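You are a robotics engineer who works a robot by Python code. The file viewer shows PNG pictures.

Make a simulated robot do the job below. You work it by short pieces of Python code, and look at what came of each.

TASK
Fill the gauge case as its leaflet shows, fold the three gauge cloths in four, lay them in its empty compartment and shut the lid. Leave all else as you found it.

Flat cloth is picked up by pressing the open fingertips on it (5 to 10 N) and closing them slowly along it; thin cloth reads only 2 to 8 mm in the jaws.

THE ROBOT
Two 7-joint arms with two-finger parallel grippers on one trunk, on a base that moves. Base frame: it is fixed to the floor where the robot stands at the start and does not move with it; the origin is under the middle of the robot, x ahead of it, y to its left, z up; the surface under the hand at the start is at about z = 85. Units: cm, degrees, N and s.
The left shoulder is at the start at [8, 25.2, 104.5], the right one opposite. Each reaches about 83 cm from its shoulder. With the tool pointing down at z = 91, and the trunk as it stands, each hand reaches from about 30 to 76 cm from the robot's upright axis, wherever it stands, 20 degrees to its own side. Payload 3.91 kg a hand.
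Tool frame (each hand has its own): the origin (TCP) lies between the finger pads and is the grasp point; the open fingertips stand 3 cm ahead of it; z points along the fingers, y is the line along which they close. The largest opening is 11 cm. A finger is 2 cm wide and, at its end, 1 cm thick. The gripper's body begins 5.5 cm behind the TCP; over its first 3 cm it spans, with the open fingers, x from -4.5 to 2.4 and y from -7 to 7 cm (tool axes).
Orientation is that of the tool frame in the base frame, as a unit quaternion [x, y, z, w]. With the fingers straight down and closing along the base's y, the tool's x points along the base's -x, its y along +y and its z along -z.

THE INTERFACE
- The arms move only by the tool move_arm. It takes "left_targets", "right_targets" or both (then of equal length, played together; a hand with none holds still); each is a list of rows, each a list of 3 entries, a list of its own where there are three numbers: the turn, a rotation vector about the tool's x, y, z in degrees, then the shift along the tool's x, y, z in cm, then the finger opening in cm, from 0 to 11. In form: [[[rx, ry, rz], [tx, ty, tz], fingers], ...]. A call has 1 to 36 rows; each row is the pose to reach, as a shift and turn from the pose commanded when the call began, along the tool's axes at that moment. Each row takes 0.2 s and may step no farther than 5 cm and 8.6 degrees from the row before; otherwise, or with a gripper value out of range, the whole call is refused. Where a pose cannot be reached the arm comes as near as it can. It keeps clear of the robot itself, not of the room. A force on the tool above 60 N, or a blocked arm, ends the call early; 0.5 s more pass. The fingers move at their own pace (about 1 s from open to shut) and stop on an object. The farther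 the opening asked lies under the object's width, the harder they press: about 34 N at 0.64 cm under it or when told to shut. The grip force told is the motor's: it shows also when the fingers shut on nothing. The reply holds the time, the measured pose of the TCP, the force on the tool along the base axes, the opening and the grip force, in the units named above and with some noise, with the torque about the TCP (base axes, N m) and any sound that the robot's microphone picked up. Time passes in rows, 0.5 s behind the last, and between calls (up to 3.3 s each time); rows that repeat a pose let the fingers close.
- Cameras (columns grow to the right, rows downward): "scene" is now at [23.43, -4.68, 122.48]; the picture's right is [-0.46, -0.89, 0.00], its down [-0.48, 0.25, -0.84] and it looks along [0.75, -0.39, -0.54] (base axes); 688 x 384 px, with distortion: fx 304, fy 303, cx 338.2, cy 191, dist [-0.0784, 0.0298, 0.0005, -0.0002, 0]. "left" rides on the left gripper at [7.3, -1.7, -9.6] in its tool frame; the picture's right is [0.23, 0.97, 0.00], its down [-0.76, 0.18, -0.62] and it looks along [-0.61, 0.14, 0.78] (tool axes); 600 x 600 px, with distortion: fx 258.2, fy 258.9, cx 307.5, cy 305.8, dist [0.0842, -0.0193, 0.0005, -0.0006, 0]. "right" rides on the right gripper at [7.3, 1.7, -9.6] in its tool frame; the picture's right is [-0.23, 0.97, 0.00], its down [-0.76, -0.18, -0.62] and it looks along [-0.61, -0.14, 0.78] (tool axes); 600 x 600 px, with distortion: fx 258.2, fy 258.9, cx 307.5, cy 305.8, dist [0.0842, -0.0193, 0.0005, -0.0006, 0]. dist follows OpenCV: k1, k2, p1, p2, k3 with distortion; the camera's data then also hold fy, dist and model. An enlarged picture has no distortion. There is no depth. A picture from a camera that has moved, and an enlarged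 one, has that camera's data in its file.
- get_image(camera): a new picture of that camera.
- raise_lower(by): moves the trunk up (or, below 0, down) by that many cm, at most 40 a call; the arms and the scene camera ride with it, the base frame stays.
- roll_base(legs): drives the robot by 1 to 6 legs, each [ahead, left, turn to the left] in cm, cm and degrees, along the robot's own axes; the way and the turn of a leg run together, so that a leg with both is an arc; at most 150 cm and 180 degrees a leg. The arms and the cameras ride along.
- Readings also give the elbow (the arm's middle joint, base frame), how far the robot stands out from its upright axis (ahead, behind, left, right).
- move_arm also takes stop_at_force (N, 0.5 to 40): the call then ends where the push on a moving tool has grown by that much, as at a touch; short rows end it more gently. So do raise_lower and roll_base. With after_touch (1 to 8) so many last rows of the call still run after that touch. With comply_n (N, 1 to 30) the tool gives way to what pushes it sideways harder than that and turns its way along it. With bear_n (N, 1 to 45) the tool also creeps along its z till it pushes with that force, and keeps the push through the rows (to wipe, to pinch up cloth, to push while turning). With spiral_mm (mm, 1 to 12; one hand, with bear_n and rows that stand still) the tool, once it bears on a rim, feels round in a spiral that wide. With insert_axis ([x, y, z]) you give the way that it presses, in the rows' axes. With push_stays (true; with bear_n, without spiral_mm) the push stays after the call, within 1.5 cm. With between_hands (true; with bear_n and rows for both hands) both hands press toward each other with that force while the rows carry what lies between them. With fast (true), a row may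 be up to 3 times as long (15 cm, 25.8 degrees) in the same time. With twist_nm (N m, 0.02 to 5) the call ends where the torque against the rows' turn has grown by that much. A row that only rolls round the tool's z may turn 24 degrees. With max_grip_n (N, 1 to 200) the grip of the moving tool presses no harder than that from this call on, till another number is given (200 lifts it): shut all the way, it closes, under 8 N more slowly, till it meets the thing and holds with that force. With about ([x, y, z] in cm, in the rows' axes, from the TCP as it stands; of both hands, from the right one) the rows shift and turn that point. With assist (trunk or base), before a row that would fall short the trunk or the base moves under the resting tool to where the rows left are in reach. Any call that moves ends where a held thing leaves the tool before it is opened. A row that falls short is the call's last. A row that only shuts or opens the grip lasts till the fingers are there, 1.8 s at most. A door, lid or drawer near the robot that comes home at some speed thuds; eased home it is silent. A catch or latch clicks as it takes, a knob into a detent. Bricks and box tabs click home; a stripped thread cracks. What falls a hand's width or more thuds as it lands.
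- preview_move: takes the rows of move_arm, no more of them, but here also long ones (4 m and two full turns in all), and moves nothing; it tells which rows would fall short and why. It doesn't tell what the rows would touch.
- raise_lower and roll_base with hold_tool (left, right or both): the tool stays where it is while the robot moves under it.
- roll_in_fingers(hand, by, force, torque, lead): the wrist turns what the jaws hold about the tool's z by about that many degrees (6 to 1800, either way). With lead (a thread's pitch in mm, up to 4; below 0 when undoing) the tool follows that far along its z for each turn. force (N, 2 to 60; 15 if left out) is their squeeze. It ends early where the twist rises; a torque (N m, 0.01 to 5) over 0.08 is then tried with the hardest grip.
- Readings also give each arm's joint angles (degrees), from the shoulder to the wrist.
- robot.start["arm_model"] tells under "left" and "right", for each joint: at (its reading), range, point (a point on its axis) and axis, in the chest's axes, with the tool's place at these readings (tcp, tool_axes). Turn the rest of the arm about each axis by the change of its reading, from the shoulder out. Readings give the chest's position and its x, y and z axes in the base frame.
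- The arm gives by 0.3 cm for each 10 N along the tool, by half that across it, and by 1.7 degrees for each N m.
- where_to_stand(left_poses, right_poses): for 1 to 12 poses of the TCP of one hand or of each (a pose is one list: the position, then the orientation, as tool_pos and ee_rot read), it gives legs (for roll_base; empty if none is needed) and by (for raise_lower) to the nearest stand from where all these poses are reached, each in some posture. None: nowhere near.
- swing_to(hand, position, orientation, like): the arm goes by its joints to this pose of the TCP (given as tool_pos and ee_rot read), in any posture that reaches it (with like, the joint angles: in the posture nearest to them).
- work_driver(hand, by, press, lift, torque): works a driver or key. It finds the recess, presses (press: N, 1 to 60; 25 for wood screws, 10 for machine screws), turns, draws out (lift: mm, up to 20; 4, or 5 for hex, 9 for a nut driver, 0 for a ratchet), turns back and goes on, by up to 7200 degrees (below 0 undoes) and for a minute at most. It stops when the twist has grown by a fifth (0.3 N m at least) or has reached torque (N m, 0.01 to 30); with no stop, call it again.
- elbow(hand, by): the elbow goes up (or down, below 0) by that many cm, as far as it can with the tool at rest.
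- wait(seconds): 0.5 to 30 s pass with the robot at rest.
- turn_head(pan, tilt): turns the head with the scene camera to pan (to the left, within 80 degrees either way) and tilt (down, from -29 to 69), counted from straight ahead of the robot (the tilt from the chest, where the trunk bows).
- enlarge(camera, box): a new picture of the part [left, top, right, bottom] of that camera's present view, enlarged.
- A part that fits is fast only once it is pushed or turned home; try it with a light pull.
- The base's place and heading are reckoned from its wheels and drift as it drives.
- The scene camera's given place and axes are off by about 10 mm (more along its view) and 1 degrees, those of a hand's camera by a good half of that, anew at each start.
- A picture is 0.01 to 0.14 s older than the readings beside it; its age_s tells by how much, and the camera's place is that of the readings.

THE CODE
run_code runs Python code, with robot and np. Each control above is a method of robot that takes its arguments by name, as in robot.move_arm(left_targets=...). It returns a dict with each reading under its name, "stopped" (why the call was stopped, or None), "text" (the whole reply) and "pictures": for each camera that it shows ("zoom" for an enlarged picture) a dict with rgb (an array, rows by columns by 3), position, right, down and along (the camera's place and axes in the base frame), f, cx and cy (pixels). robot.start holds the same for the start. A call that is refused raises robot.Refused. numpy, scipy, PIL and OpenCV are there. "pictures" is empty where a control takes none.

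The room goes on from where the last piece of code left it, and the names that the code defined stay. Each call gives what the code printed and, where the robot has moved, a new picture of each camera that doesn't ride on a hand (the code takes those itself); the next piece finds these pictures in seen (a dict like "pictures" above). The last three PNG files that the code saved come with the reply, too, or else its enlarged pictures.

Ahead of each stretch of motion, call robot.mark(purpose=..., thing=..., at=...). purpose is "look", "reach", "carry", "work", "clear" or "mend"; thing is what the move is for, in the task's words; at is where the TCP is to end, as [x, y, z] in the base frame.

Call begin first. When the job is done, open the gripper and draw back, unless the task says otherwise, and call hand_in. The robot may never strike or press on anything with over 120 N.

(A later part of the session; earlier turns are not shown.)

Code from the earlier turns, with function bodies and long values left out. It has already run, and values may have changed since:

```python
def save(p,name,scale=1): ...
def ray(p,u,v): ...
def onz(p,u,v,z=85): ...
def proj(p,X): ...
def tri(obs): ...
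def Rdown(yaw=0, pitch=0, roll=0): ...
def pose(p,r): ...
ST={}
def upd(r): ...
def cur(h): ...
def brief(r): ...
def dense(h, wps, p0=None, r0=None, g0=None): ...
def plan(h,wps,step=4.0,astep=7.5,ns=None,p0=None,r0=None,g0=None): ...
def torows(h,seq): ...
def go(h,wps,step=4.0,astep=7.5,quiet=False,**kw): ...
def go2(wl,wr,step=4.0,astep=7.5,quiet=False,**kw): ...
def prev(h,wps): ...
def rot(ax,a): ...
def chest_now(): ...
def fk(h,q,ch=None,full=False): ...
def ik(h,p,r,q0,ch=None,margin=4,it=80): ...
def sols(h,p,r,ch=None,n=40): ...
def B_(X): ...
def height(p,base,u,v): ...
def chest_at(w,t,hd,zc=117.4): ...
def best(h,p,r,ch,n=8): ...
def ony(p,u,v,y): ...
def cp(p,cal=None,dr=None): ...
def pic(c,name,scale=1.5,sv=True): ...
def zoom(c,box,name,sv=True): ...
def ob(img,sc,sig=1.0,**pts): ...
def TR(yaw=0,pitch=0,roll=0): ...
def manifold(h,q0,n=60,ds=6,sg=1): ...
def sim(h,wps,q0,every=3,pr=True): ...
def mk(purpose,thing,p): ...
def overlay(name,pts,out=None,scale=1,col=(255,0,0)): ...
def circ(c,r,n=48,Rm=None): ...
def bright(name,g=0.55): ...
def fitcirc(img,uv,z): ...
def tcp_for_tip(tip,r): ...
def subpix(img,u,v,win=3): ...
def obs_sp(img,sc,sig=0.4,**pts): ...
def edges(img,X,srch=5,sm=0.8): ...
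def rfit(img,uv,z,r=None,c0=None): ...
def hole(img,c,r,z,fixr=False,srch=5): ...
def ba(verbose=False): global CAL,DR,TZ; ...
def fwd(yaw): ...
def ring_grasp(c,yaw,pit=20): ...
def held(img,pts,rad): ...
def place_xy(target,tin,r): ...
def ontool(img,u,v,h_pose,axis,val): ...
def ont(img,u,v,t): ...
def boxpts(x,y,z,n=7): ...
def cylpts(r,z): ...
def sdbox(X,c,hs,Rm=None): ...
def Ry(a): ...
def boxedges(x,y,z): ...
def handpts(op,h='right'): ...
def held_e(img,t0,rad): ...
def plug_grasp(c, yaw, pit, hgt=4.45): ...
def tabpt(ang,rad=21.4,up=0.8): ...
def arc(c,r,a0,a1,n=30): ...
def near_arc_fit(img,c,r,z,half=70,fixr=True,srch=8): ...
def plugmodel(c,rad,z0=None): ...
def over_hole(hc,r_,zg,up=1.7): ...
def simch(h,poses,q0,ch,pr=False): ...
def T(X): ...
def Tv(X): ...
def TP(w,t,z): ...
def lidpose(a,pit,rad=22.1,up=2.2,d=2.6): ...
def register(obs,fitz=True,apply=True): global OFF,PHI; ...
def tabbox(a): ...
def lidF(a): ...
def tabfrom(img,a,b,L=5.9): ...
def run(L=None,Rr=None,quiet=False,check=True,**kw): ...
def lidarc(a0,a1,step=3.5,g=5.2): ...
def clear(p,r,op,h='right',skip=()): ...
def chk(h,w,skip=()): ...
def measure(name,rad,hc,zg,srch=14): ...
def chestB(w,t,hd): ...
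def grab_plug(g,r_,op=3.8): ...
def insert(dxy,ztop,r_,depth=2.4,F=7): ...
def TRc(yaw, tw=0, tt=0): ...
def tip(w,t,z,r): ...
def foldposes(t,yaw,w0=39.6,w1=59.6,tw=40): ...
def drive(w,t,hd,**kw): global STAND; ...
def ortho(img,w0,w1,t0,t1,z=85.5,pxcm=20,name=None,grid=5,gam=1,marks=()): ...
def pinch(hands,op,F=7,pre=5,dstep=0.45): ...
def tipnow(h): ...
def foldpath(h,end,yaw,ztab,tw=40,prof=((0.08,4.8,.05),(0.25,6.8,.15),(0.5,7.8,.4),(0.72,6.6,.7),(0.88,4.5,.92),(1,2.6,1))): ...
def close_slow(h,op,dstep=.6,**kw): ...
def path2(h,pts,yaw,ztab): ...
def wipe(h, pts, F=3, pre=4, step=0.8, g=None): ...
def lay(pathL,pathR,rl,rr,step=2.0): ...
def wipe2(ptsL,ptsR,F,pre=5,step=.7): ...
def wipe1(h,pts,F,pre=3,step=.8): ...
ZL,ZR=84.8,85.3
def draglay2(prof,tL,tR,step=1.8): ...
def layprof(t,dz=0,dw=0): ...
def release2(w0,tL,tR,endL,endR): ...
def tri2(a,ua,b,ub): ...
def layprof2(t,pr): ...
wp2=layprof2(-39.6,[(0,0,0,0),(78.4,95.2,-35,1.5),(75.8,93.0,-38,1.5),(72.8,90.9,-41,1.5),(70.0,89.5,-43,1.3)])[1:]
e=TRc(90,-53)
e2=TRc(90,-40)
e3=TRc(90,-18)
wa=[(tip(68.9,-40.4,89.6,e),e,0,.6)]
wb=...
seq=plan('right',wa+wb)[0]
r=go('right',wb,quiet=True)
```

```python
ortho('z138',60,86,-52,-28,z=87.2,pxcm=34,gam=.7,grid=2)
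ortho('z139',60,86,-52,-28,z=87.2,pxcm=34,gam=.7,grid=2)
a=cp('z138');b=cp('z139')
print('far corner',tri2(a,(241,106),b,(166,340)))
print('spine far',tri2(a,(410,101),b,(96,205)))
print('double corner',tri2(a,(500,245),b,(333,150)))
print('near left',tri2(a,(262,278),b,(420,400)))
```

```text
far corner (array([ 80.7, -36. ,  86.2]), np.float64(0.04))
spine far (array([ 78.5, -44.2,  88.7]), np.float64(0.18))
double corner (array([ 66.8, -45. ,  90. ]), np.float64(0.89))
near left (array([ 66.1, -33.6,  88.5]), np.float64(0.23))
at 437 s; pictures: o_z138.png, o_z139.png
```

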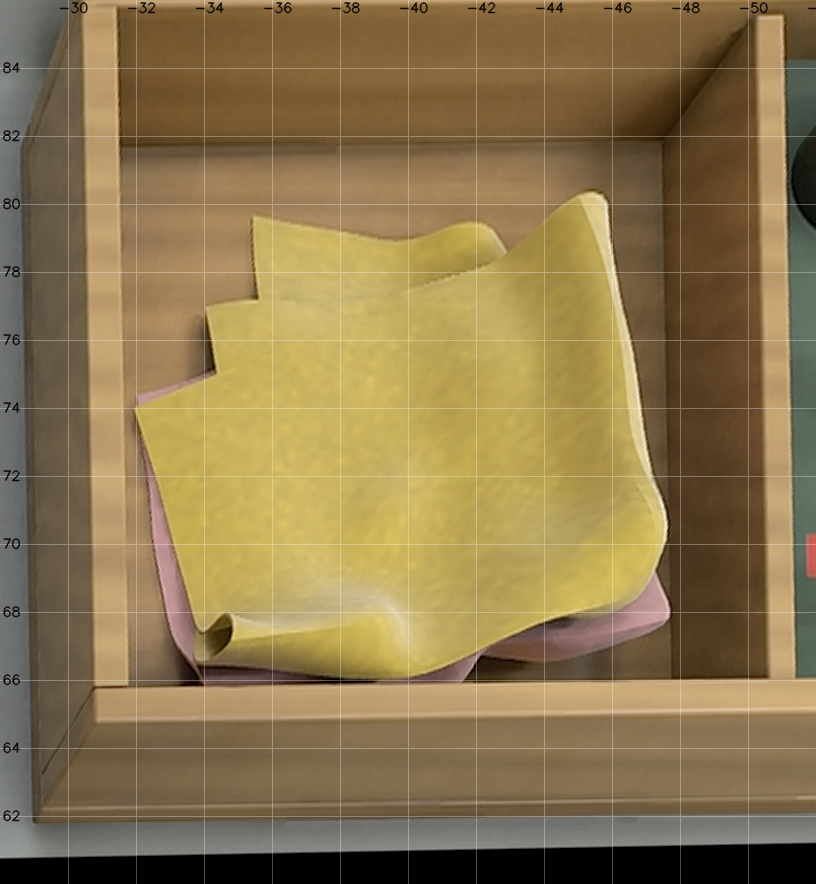

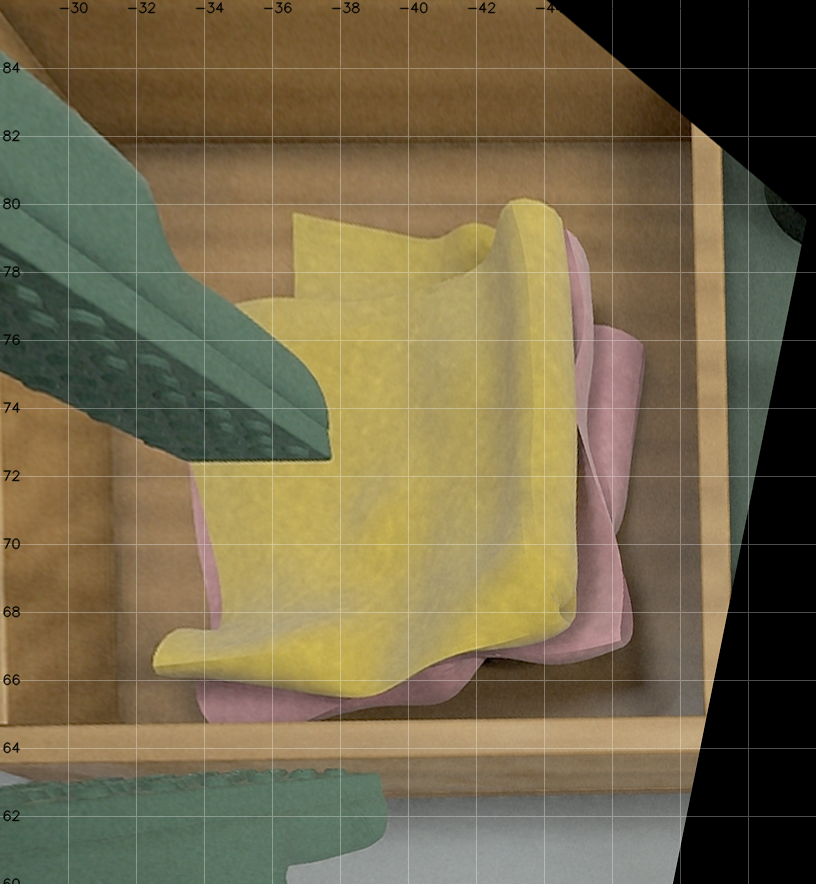

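```python
zoom('scene',[440,100,500,172],'z140');bright('z140',.7)
zoom('right',[185,180,285,290],'z141');bright('z141',.7)
zoom('right',[270,220,350,310],'z142');bright('z142',.7)
```

```text
at 437 s; pictures: z140.png, z141.png, z142.png
```

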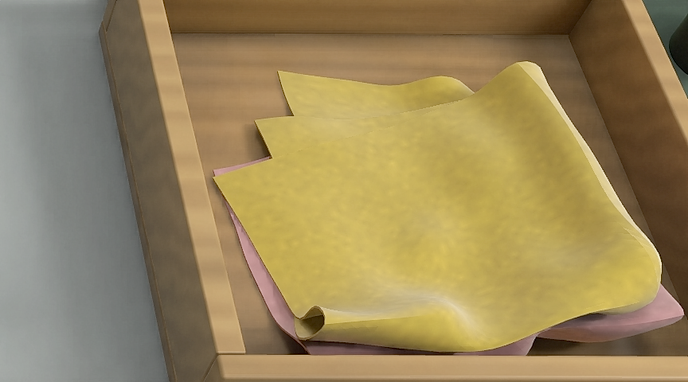

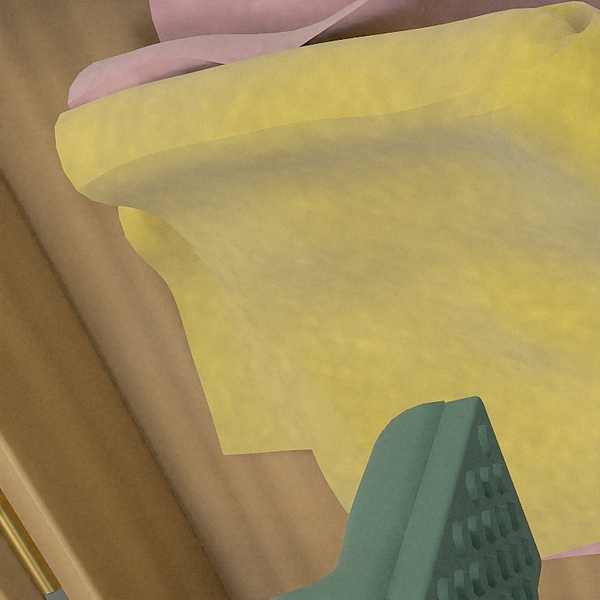

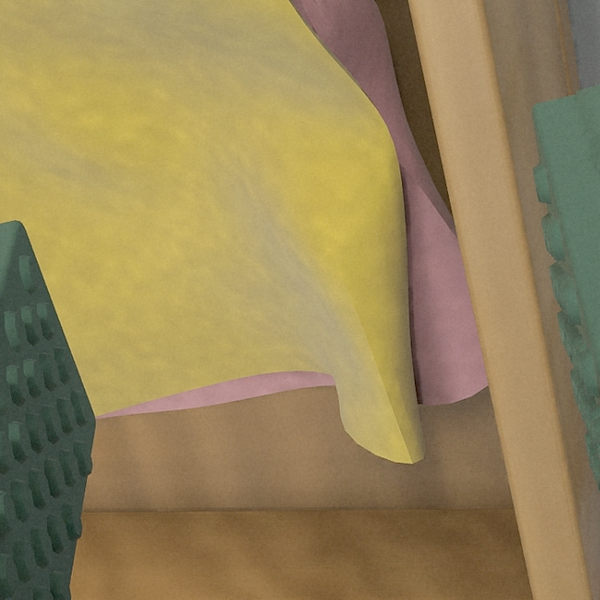

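```python
e=TRc(90,-8)
mk('work','yellow gauge cloth',tip(77.2,-33.1,86.3,e))
r=go('right',[(tip(71,-35,94.5,e),e,0,3),(tip(74.0,-33.05,90,e),e,0,2),(tip(74.0,-33.05,87.2,e),e,0,1.2)],quiet=True)
print(tipnow('right'),r['right_contact_force'],r['right_gripper_width'])
pic('right','r143');zoom('scene',[425,85,525,180],'z143');bright('z143',.7)
```

```text
[ 74.09 -33.05  87.13] [0.5, -0.7, 0.4] 0.0
at 439 s; pictures: scene, r143.png, z143.png
```

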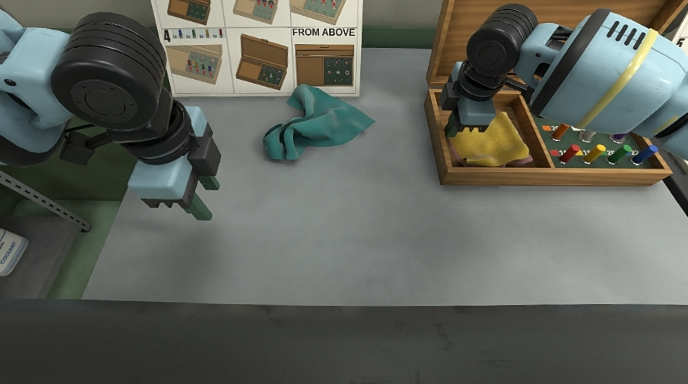

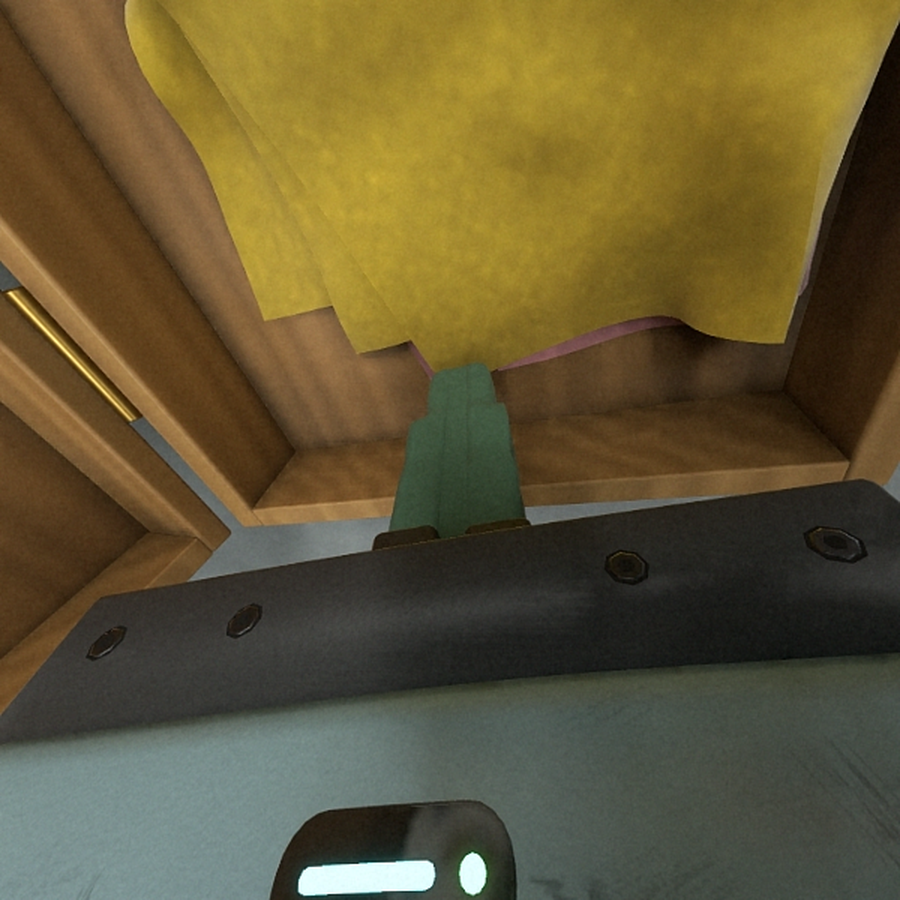

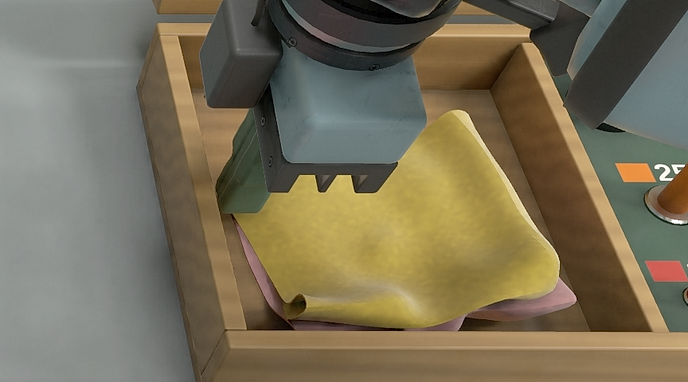

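```python
wipe1('right',[(77.4,-33.1)],4,pre=4,step=.6)
pic('right','r144');zoom('scene',[425,85,525,180],'z144');bright('z144',.7)
```

```text
right [ 77.42 -33.12  86.39] [-0.19 -0.06  2.9 ]
at 442 s; pictures: scene, r144.png, z144.png
```

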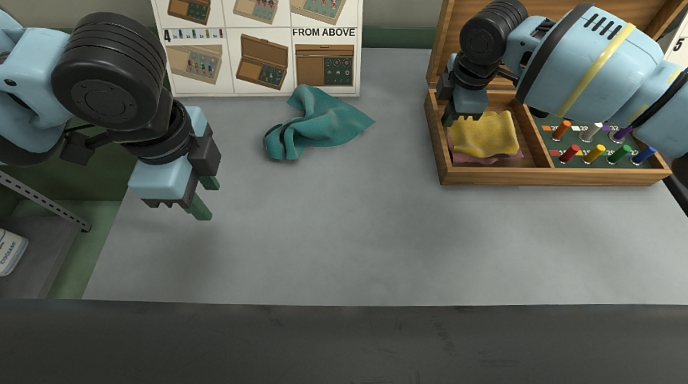

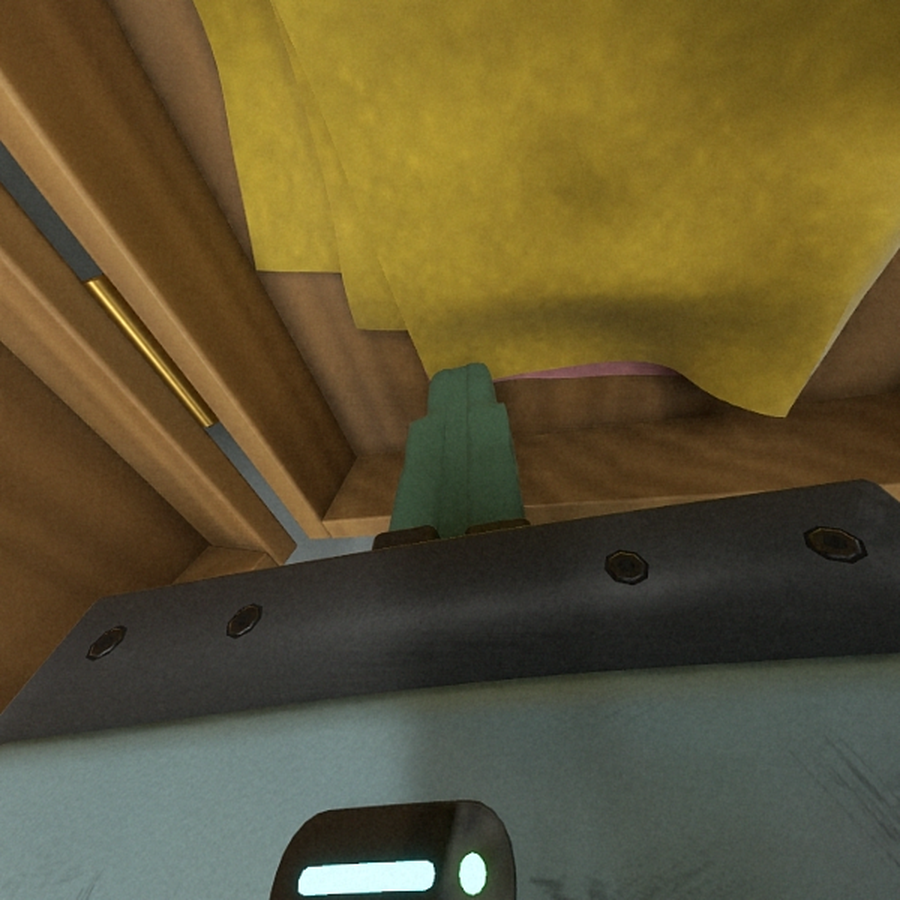

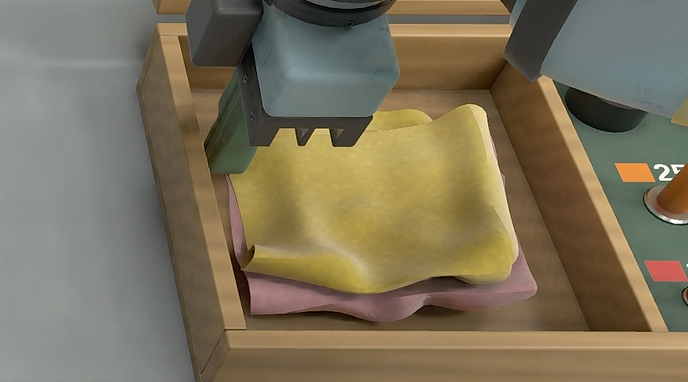

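```python
ortho('r144',62,86,-50,-28,z=86.45,pxcm=36,gam=.7,grid=2,marks=[tipnow('right')])
ortho('r143',62,86,-50,-28,z=86.45,pxcm=36,gam=.7,grid=2)
```

```text
at 442 s; pictures: o_r144.png, o_r143.png
```

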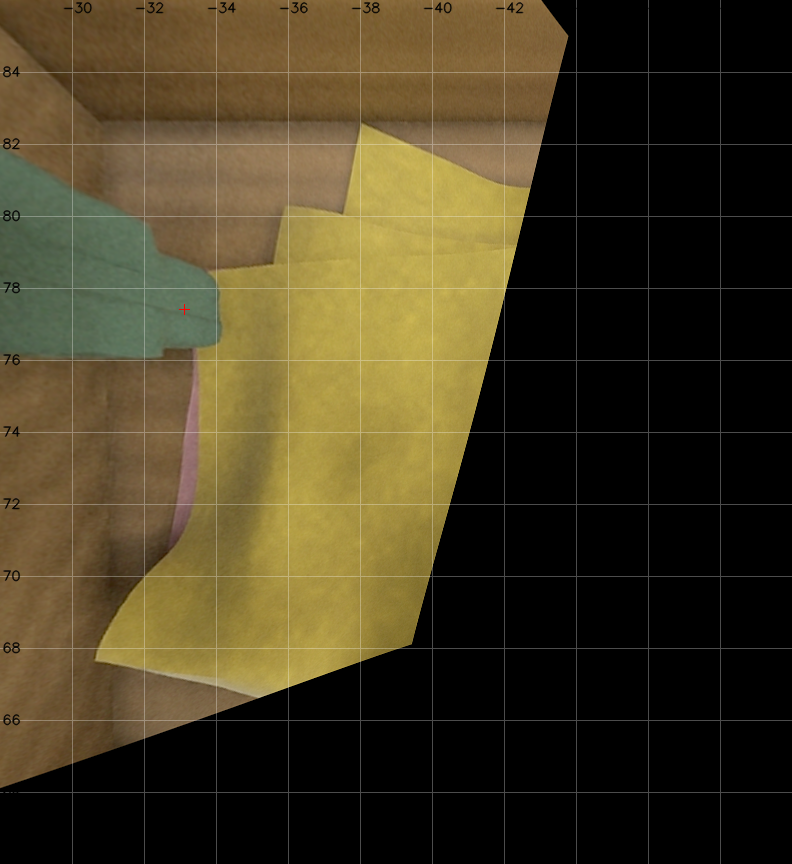

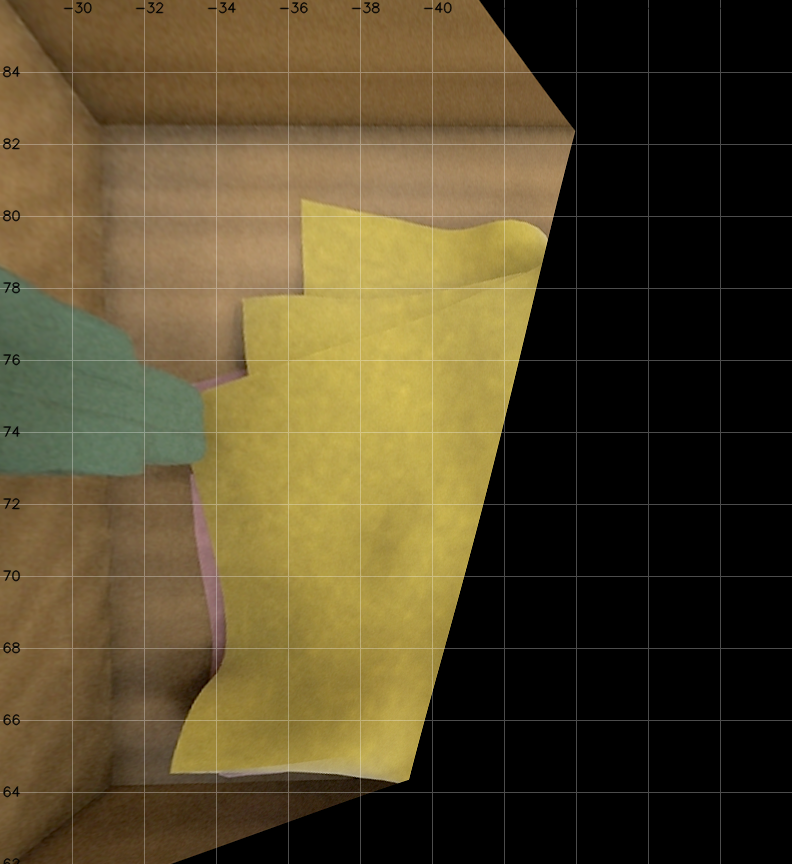

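```python
print(T(chestB(16,-12.6,.6)[0]),T(chest_now()[0]))
def PS(lst):  # list of (w,t,z,yaw,tw,tt) -> dense poses
    out=[]
    for a,b in zip(lst[:-1],lst[1:]):
        a=np.array(a,float);b=np.array(b,float);n=max(1,int(max(np.linalg.norm(b[:3]-a[:3])/6,abs(b[3]-a[3])/20)))
        for k in range(n+1):
            c=a+(b-a)*k/n;r=TRc(*c[3:]);out.append((tip(*c[:3],r),r))
    return out
qL0=[114.4,49.8,-92.5,129,89,-88.4,-11.3];qR0=[114,50,-92,120,89,-88,-11]
def seqs(tc,ts):
    SL={'teal corners':[(54,0,94,-90,0,0),(82,-1,85.5,-90,-15,0),(60,-3,112,-90,0,0)],
        'flat lay':[(54,tc+10,100,-90,0,0),(46,tc+10,110,-90,0,0),(70,tc+10,86.5,-90,10,0)],
        'fold1':[(60,tc+10,92,-90,0,0),(67,tc,85.5,-180,0,0),(67,tc,100,-180,0,0),(67,ts-6,87,-180,0,-10)],
        'fold2':[(60,ts+10,92,-90,0,0),(57,ts+4.6,85.5,-90,0,10),(57,ts+4.6,101,-90,0,10)],
        'comp':[(57,ts+4.6,101,-90,0,10),(70,-33,102,-90,-15,10),(80,-35,96.4,-90,-30,10),(70,-35,88.5,-90,-42,10),(64,-35,96,-90,-35,10)]}
    SR={'teal corners':[(54,-25,94,90,0,0),(78,-16,85.5,90,0,0),(60,-23,112,90,0,0)],
        'flat lay':[(54,tc-10,100,90,0,0),(46,tc-10,110,90,0,0),(70,tc-10,86.5,90,10,0)],
        'fold1':[(60,tc-10,92,90,0,0),(47,tc,85.5,0,0,0),(47,tc,100,0,0,0),(47,ts-6,87,0,0,-10)],
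        'fold2':[(55,ts-10,92,90,0,0),(57,ts-4.6,85.5,90,0,-10),(57,ts-4.6,101,90,0,-10)],
        'comp':[(57,ts-4.6,101,90,0,-10),(70,-42,102,90,-15,-10),(80,-44.2,96.4,90,-30,-10),(70,-44.2,88.5,90,-42,-10),(64,-44.2,96,90,-35,-10)]}
    return SL,SR
SL,SR=seqs(-15,-19)
print(Tv(TRc(-90,0,10).apply([0,0,1])))
for b in [(16,-12.6,.6),(16,-20,0),(16,-26,0),(16,-20,-10),(14,-24,-5)]:
    ch=chestB(*b);print(b)
    for k in SL: print('   ',k,simch('left',PS(SL[k]),qL0,ch)[:2],simch('right',PS(SR[k]),qR0,ch)[:2])
```

```text
[ 19.57 -12.56 117.23] [ 19.72 -12.5  117.47]
[ 0.   -0.17 -0.98]
(16, -12.6, 0.6)
    teal corners (np.float64(0.02), np.float64(17.1)) (np.float64(0.02), np.float64(17.4))
    flat lay (np.float64(0.02), np.float64(17.5)) (np.float64(0.02), np.float64(11.9))
    fold1 (np.float64(0.55), np.float64(2.0)) (np.float64(0.02), np.float64(4.6))
    fold2 (np.float64(0.01), np.float64(27.7)) (np.float64(0.01), np.float64(18.1))
    comp (np.float64(3.11), np.float64(2.0)) (np.float64(0.01), np.float64(12.3))
(16, -20, 0)
    teal corners (np.float64(0.02), np.float64(14.9)) (np.float64(0.03), np.float64(2.0))
    flat lay (np.float64(0.02), np.float64(10.5)) (np.float64(0.02), np.float64(19.3))
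    fold1 (np.float64(0.01), np.float64(16.9)) (np.float64(0.01), np.float64(11.5))
    fold2 (np.float64(0.01), np.float64(27.8)) (np.float64(0.01), np.float64(24.3))
    comp (np.float64(0.01), np.float64(10.8)) (np.float64(0.01), np.float64(9.6))
(16, -26, 0)
    teal corners (np.float64(0.02), np.float64(14.1)) (np.float64(2.39), np.float64(2.0))
    flat lay (np.float64(0.02), np.float64(7.5)) (np.float64(0.02), np.float64(19.3))
    fold1 (np.float64(0.01), np.float64(22.1)) (np.float64(0.01), np.float64(17.2))
    fold2 (np.float64(0.01), np.float64(23.3)) (np.float64(0.01), np.float64(27.5))
    comp (np.float64(0.01), np.float64(22.6)) (np.float64(0.01), np.float64(9.7))
(16, -20, -10)
    teal corners (np.float64(0.02), np.float64(5.9)) (np.float64(3.74), np.float64(2.0))
    flat lay (np.float64(0.02), np.float64(2.9)) (np.float64(0.01), np.float64(15.7))
    fold1 (np.float64(0.01), np.float64(20.2)) (np.float64(0.01), np.float64(17.8))
    fold2 (np.float64(0.01), np.float64(18.1)) (np.float64(0.01), np.float64(27.5))
    comp (np.float64(0.02), np.float64(19.2)) (np.float64(0.01), np.float64(18.7))
(14, -24, -5)
    teal corners (np.float64(0.02), np.float64(13.7)) (np.float64(4.61), np.float64(2.0))
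    flat lay (np.float64(0.02), np.float64(7.7)) (np.float64(0.01), np.float64(13.6))
    fold1 (np.float64(0.01), np.float64(21.9)) (np.float64(0.01), np.float64(16.2))
    fold2 (np.float64(0.01), np.float64(23.8)) (np.float64(0.01), np.float64(27.5))
    comp (np.float64(0.01), np.float64(24.9)) (np.float64(0.01), np.float64(18.1))
at 442 s; pictures: none, as the robot has not moved
```

```python
a=cp('z144');b=cp('r144')
print(tri2(a,(247,268),b,(785/1.5,415/1.5)),tri2(a,(254,246),b,(770/1.5,414/1.5)))
e=TRc(90,-8)
mk('mend','yellow gauge cloth',tip(69.3,-34,87.6,e))
r=go('right',[(tip(77.4,-33.1,88.6,e),e,0,1.2),(tip(74,-33.6,91.6,e),e,3.2,2),(tip(69.4,-34,91.6,e),e,3.2,2)],quiet=True)
zoom('right',[200,130,440,340],'z145');bright('z145',.7);zoom('scene',[435,105,525,180],'z146');bright('z146',.7)
```

```text
(array([ 68.6, -32. ,  88.2]), np.float64(0.06)) (array([ 69.4, -32.4,  88.7]), np.float64(0.37))
at 444 s; pictures: scene, z145.png, z146.png
```

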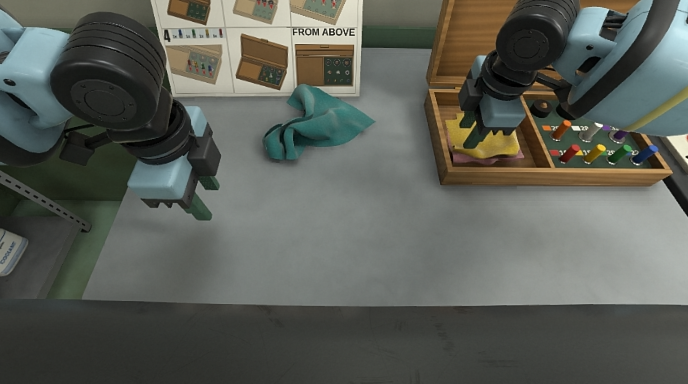

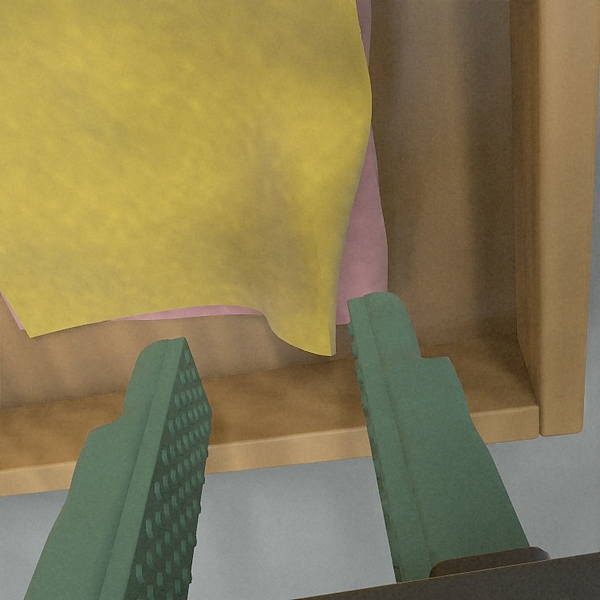

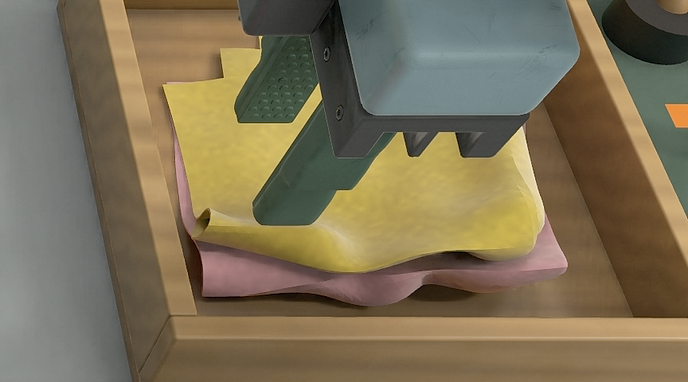

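```python
e=TRc(90,0)
r=go('right',[(tip(69.15,-33.6,89.3,e),e,3.0,1.5),(tip(69.15,-33.6,87.55,e),e,3.0,1.0)],quiet=True)
print(tipnow('right'),r['right_contact_force'])
close_slow('right',3.0,dstep=.8)
r=go('right',[(tip(69.4,-33.8,92,e),e,0,1.5)],quiet=True);print(r['right_gripper_width'])
pic('right','r147');zoom('scene',[425,85,545,190],'z147');bright('z147',.7)
```

```text
[ 69.17 -33.54  87.57] [0.5, -0.8, 0.6]
right w 0.22 g 33.5 F [0.8, -0.6, 0.5] None
0.22
at 449 s; pictures: scene, r147.png, z147.png
```

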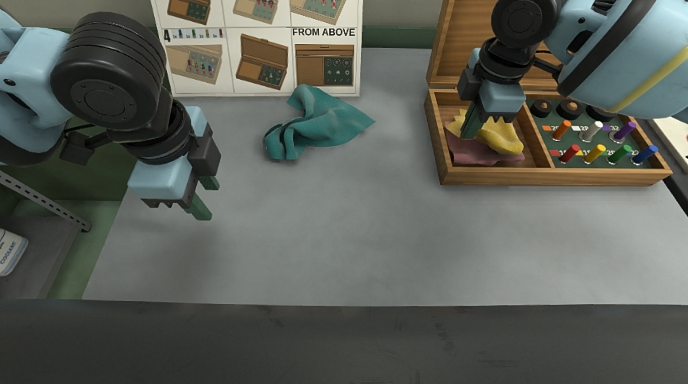

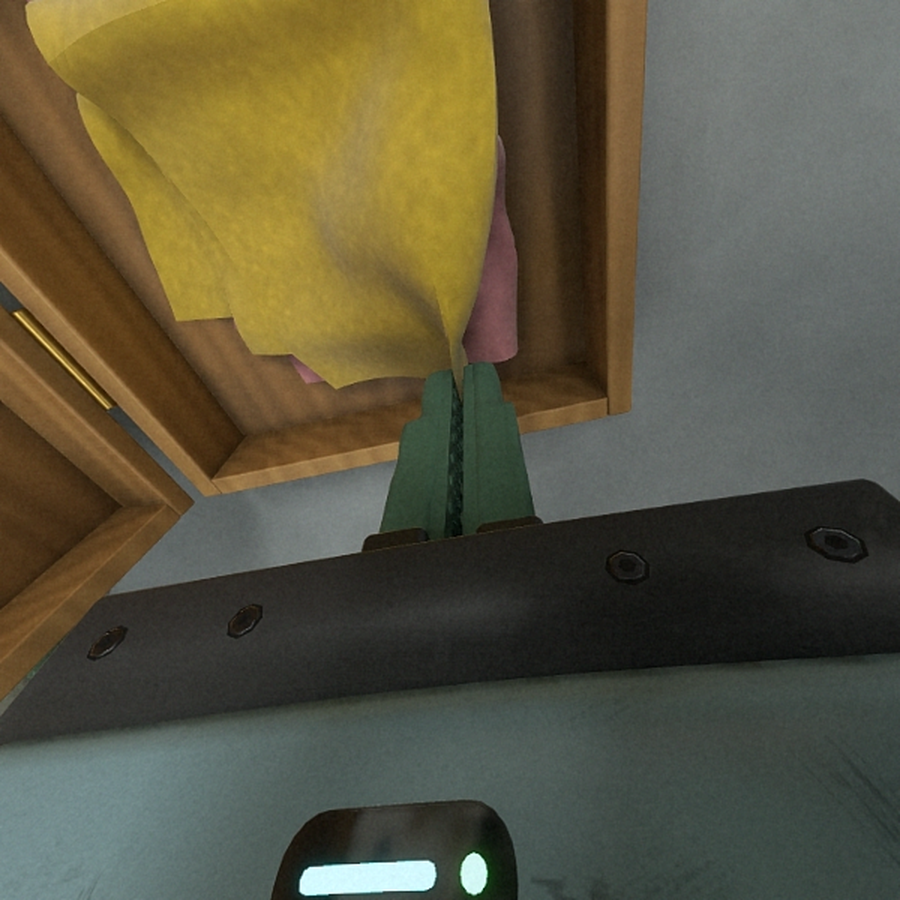

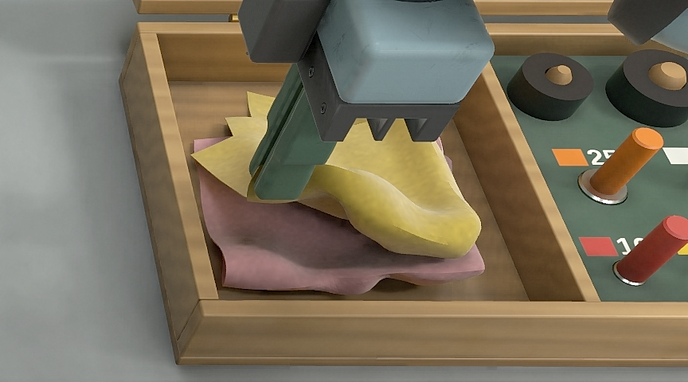

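```python
e1=TRc(90,-8);e2=TRc(90,-20);e3=TRc(90,-30)
mk('mend','yellow gauge cloth',tip(71,-39,115,e3))
r=go('right',[(tip(71.5,-37,98,e1),e1,0,2),(tip(73,-39.5,106,e2),e2,0,2.2),(tip(72,-39.5,115,e3),e3,0,2.5)],quiet=True);print(r['right_gripper_width'])
pic('right','r148');zoom('scene',[420,0,620,190],'z148');bright('z148',.7)
```

```text
0.2
at 453 s; pictures: scene, r148.png, z148.png
```

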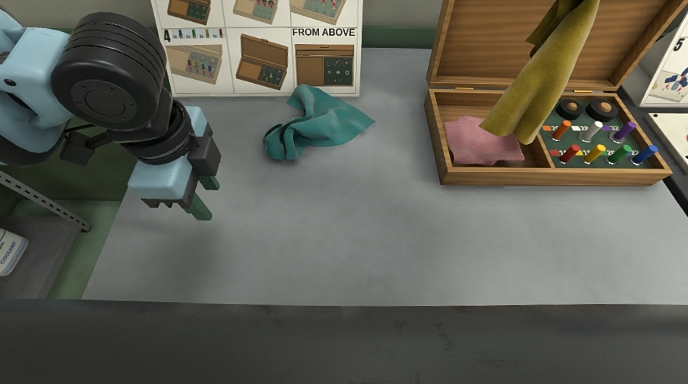

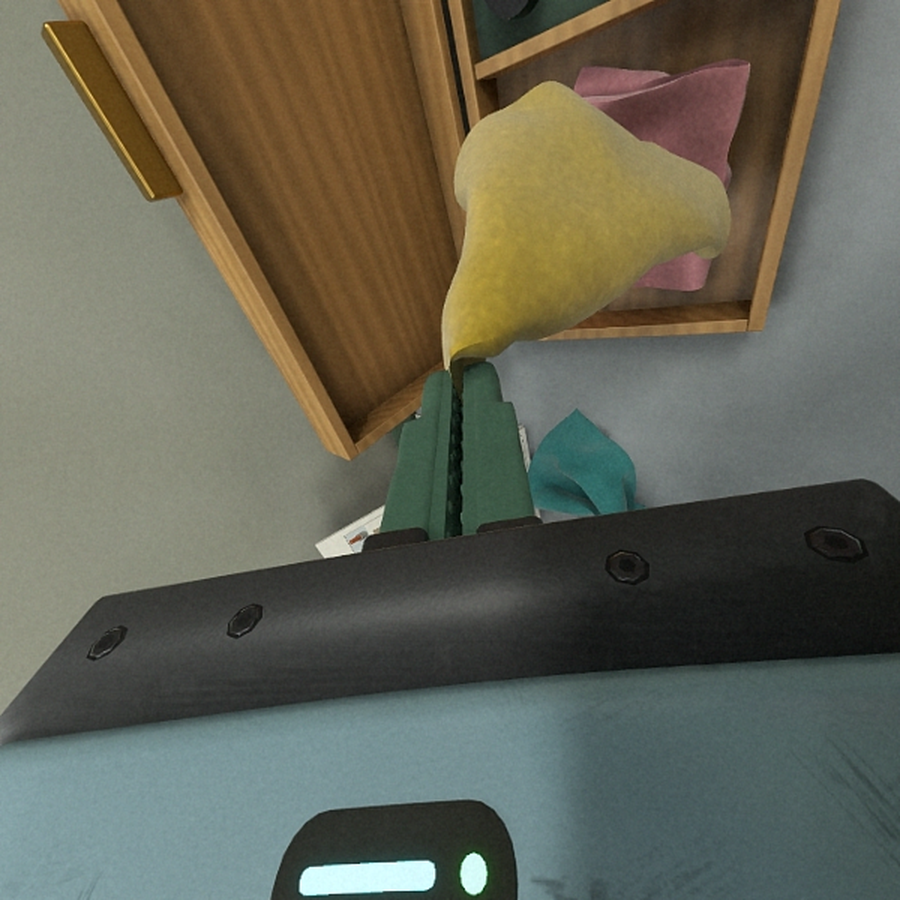

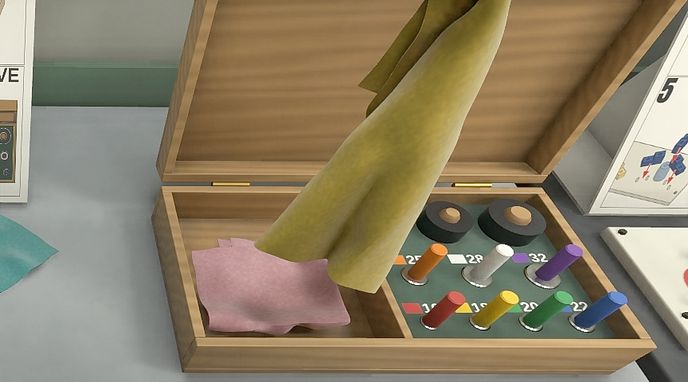

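```python
e4=TRc(70,-22);e5=TRc(0,0)
wr=[(tip(68,-35,118,e4),e4,0,2.5),(tip(46,-9,114,e5),e5,0,3)]
l1=TR(-75);l2=TR(-40)
wl=[(tip(53,10,ZL+9,l1),l1,3.8,3),(tip(49,16,ZL+9,l2),l2,3.8,3)]
_,c1=plan('left',wl);_,c2=plan('right',wr);ns=[max(a,b) for a,b in zip(c1,c2)]
sl=plan('left',wl,ns=ns)[0];sr=plan('right',wr,ns=ns)[0];print(ns)
print(robot.preview_move(left_targets=torows('left',sl),right_targets=torows('right',sr))['text'])
q,_=sim('right',wr,ST['right_joint angles'])
```

```text
[3, 12]
every row is in reach
[ 69. -38. 119.] [ 122.   49.  -67.  106.   80. -102.  -29.] [ 46. -61. 121.] 0.0
[ 65. -33. 120.] [ 125.   41.  -65.  107.   88. -111.    0.] [ 48. -57. 123.] 0.0
[ 60. -26. 120.] [ 129.   33.  -69.  111.   97. -113.   33.] [ 50. -53. 125.] 0.0
[ 55. -20. 119.] [ 131.   23.  -70.  112.  106. -112.   64.] [ 52. -48. 127.] 0.0
[ 49. -13. 118.] [ 133.   13.  -72.  110.  113. -106.   92.] [ 53. -42. 128.] 0.0
at 456 s; pictures: scene
```

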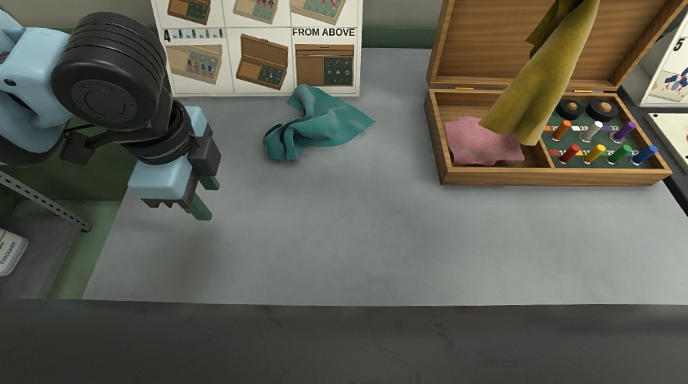

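```python
e4=TRc(105,-26);e5=TRc(180,-20)
wr=[(tip(69,-35,118,e4),e4,0,2.5),(tip(64,-12,116,e5),e5,0,3)]
l1=TR(-100);l2=TR(-135)
wl=[(tip(55,10,ZL+9,l1),l1,3.8,3),(tip(60,16,ZL+10,l2),l2,3.8,3)]
_,c1=plan('left',wl);_,c2=plan('right',wr);ns=[max(a,b) for a,b in zip(c1,c2)]
sl=plan('left',wl,ns=ns)[0];sr=plan('right',wr,ns=ns)[0];print(ns)
print(robot.preview_move(left_targets=torows('left',sl),right_targets=torows('right',sr))['text'])
q,_=sim('right',wr,ST['right_joint angles'])
ch=chestB(16,-20.6,0.6)
print(simch('right',PS([(64,-20,116,180,-20,0),(66,-20,110,180,-15,0),(45,-20,87,180,0,0),(45,-20,100,180,0,0),(45,-8,87,180,0,-10)]),q,ch,pr=False))
print(simch('left',PS([(60,8,95,-135,0,0),(67,-20,85.5,-180,0,0),(66,-20,100,-180,0,0),(66,-8,87,-180,0,-10)]),qL0,ch,pr=False))
```

```text
[3, 11]
every row is in reach
[ 70. -38. 119.] [ 122.   49.  -67.  107.   79. -101.  -41.] [ 45. -61. 121.] 0.0
[ 67. -33. 121.] [ 126.   42.  -67.  107.   84. -105.  -50.] [ 48. -58. 123.] 0.0
[ 66. -27. 120.] [ 127.   34.  -69.  106.   86. -106.  -62.] [ 50. -54. 124.] 0.0
[ 65. -20. 120.] [ 128.   25.  -71.  103.   87. -106.  -75.] [ 52. -49. 125.] 0.0
[ 63. -14. 119.] [ 129.   15.  -73.   98.   87. -106.  -91.] [ 53. -43. 126.] 0.0
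(np.float64(0.01), np.float64(14.7), array([107.  ,  -2.43, -98.55, 109.53,  76.69, -75.39, -65.76]))
(np.float64(0.01), np.float64(21.1), array([ 110.75,   23.37,  -99.13,   93.12,   83.13,  -89.24, -110.  ]))
at 456 s; pictures: scene
```

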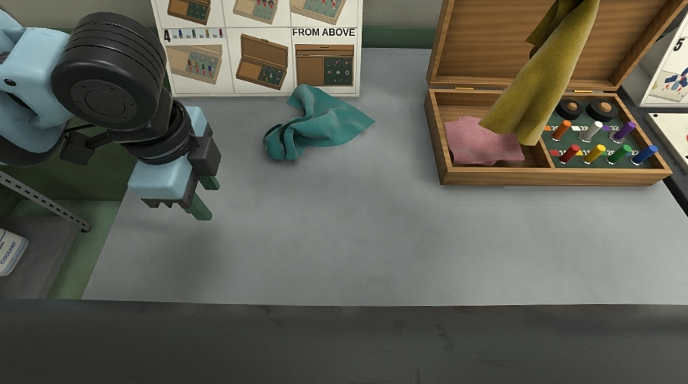

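```python
mk('mend','yellow gauge cloth',tip(64,-20,116,e5))
r=run(sl,sr,quiet=True)
drive(16,-20.3,0.6)
print(ST['right_gripper_width'],tipnow('right'),tipnow('left'))
pic('right','r149');zoom('scene',[250,0,450,200],'z149');bright('z149',.7)
```

```text
None base [ 16.01 -20.1 ] 0.7 L [59.9   8.48 97.83] R [ 62.94 -19.55 118.87] []
0.22 [ 63.96 -19.54 116.05] [59.91  8.48 94.83]
at 463 s; pictures: scene, r149.png, z149.png
```

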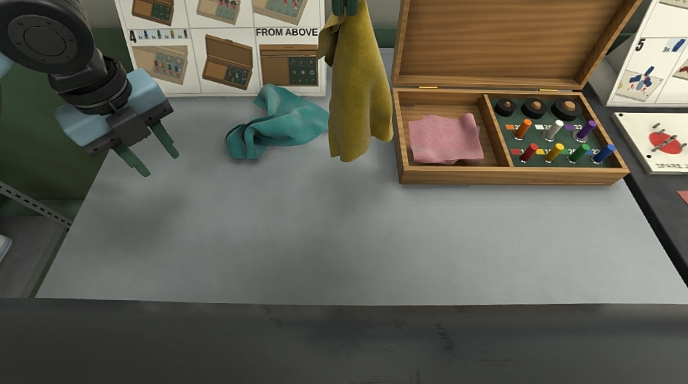

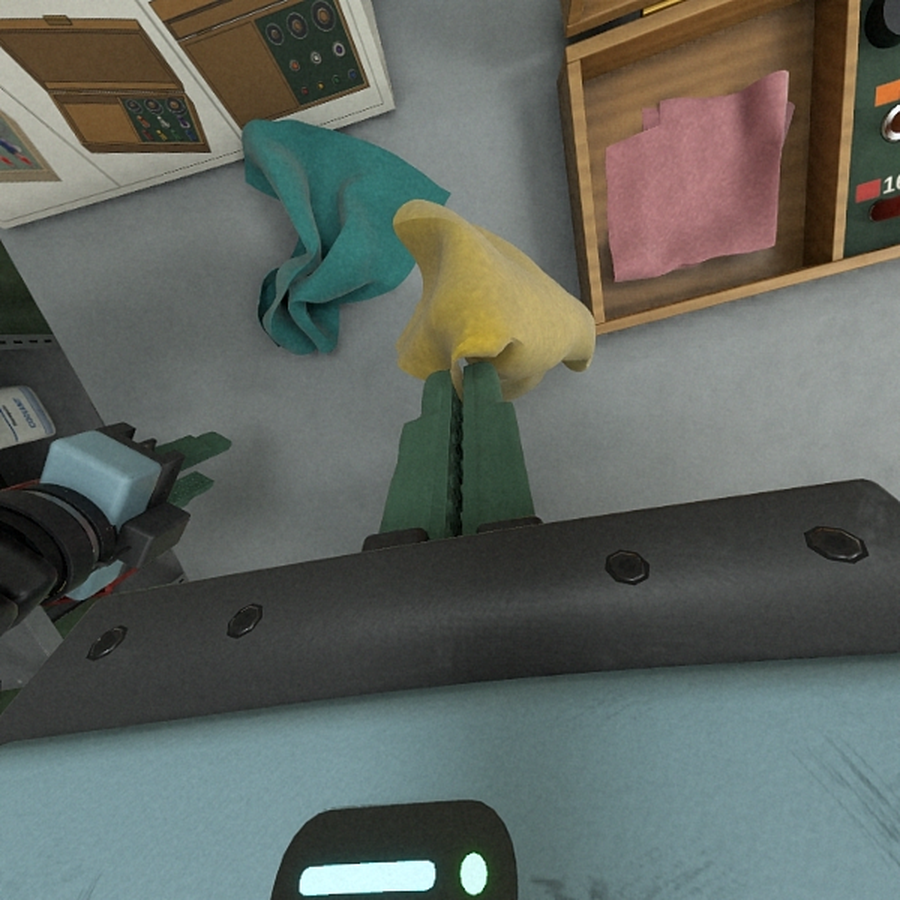

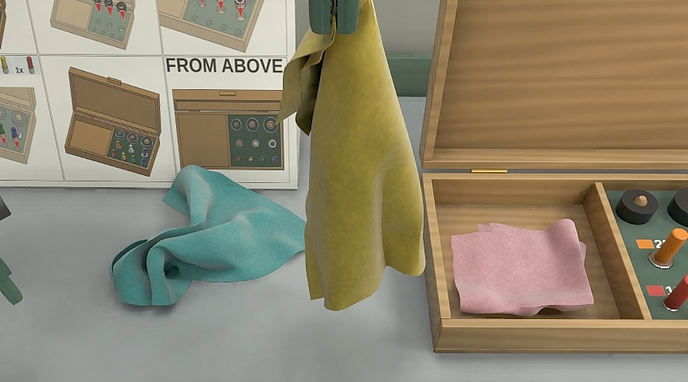

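```python
a=cp('z149');b=cp('r149')
print('right lobe',tri2(a,(421,276),b,(580/1.5,371/1.5)))
for z in(89,92,95): print(z,'far lobe',T(onz(b,408/1.5,205/1.5,z+.17)).round(1),'near',T(onz(a,310,298,z+.17)).round(1),T(onz(a,335,308,z+.17)).round(1))
zoom('right',[390,20,560,210],'z150');bright('z150',.7)
ortho('z150',60,86,-52,-28,z=86.7,pxcm=34,gam=.7,grid=2)
pic('left','l150')
```

```text
right lobe (array([ 60.9, -26.3,  99.4]), np.float64(0.25))
89 far lobe [ 76.6 -15.1  89. ] near [ 66.7 -17.4  89. ] [ 65.5 -19.9  89. ]
92 far lobe [ 75.8 -15.5  92. ] near [ 64.4 -17.6  92. ] [ 63.3 -19.8  92. ]
95 far lobe [ 75. -16.  95.] near [ 62.  -17.7  95. ] [ 61.  -19.8  95. ]
at 464 s; pictures: z150.png, o_z150.png, l150.png
```

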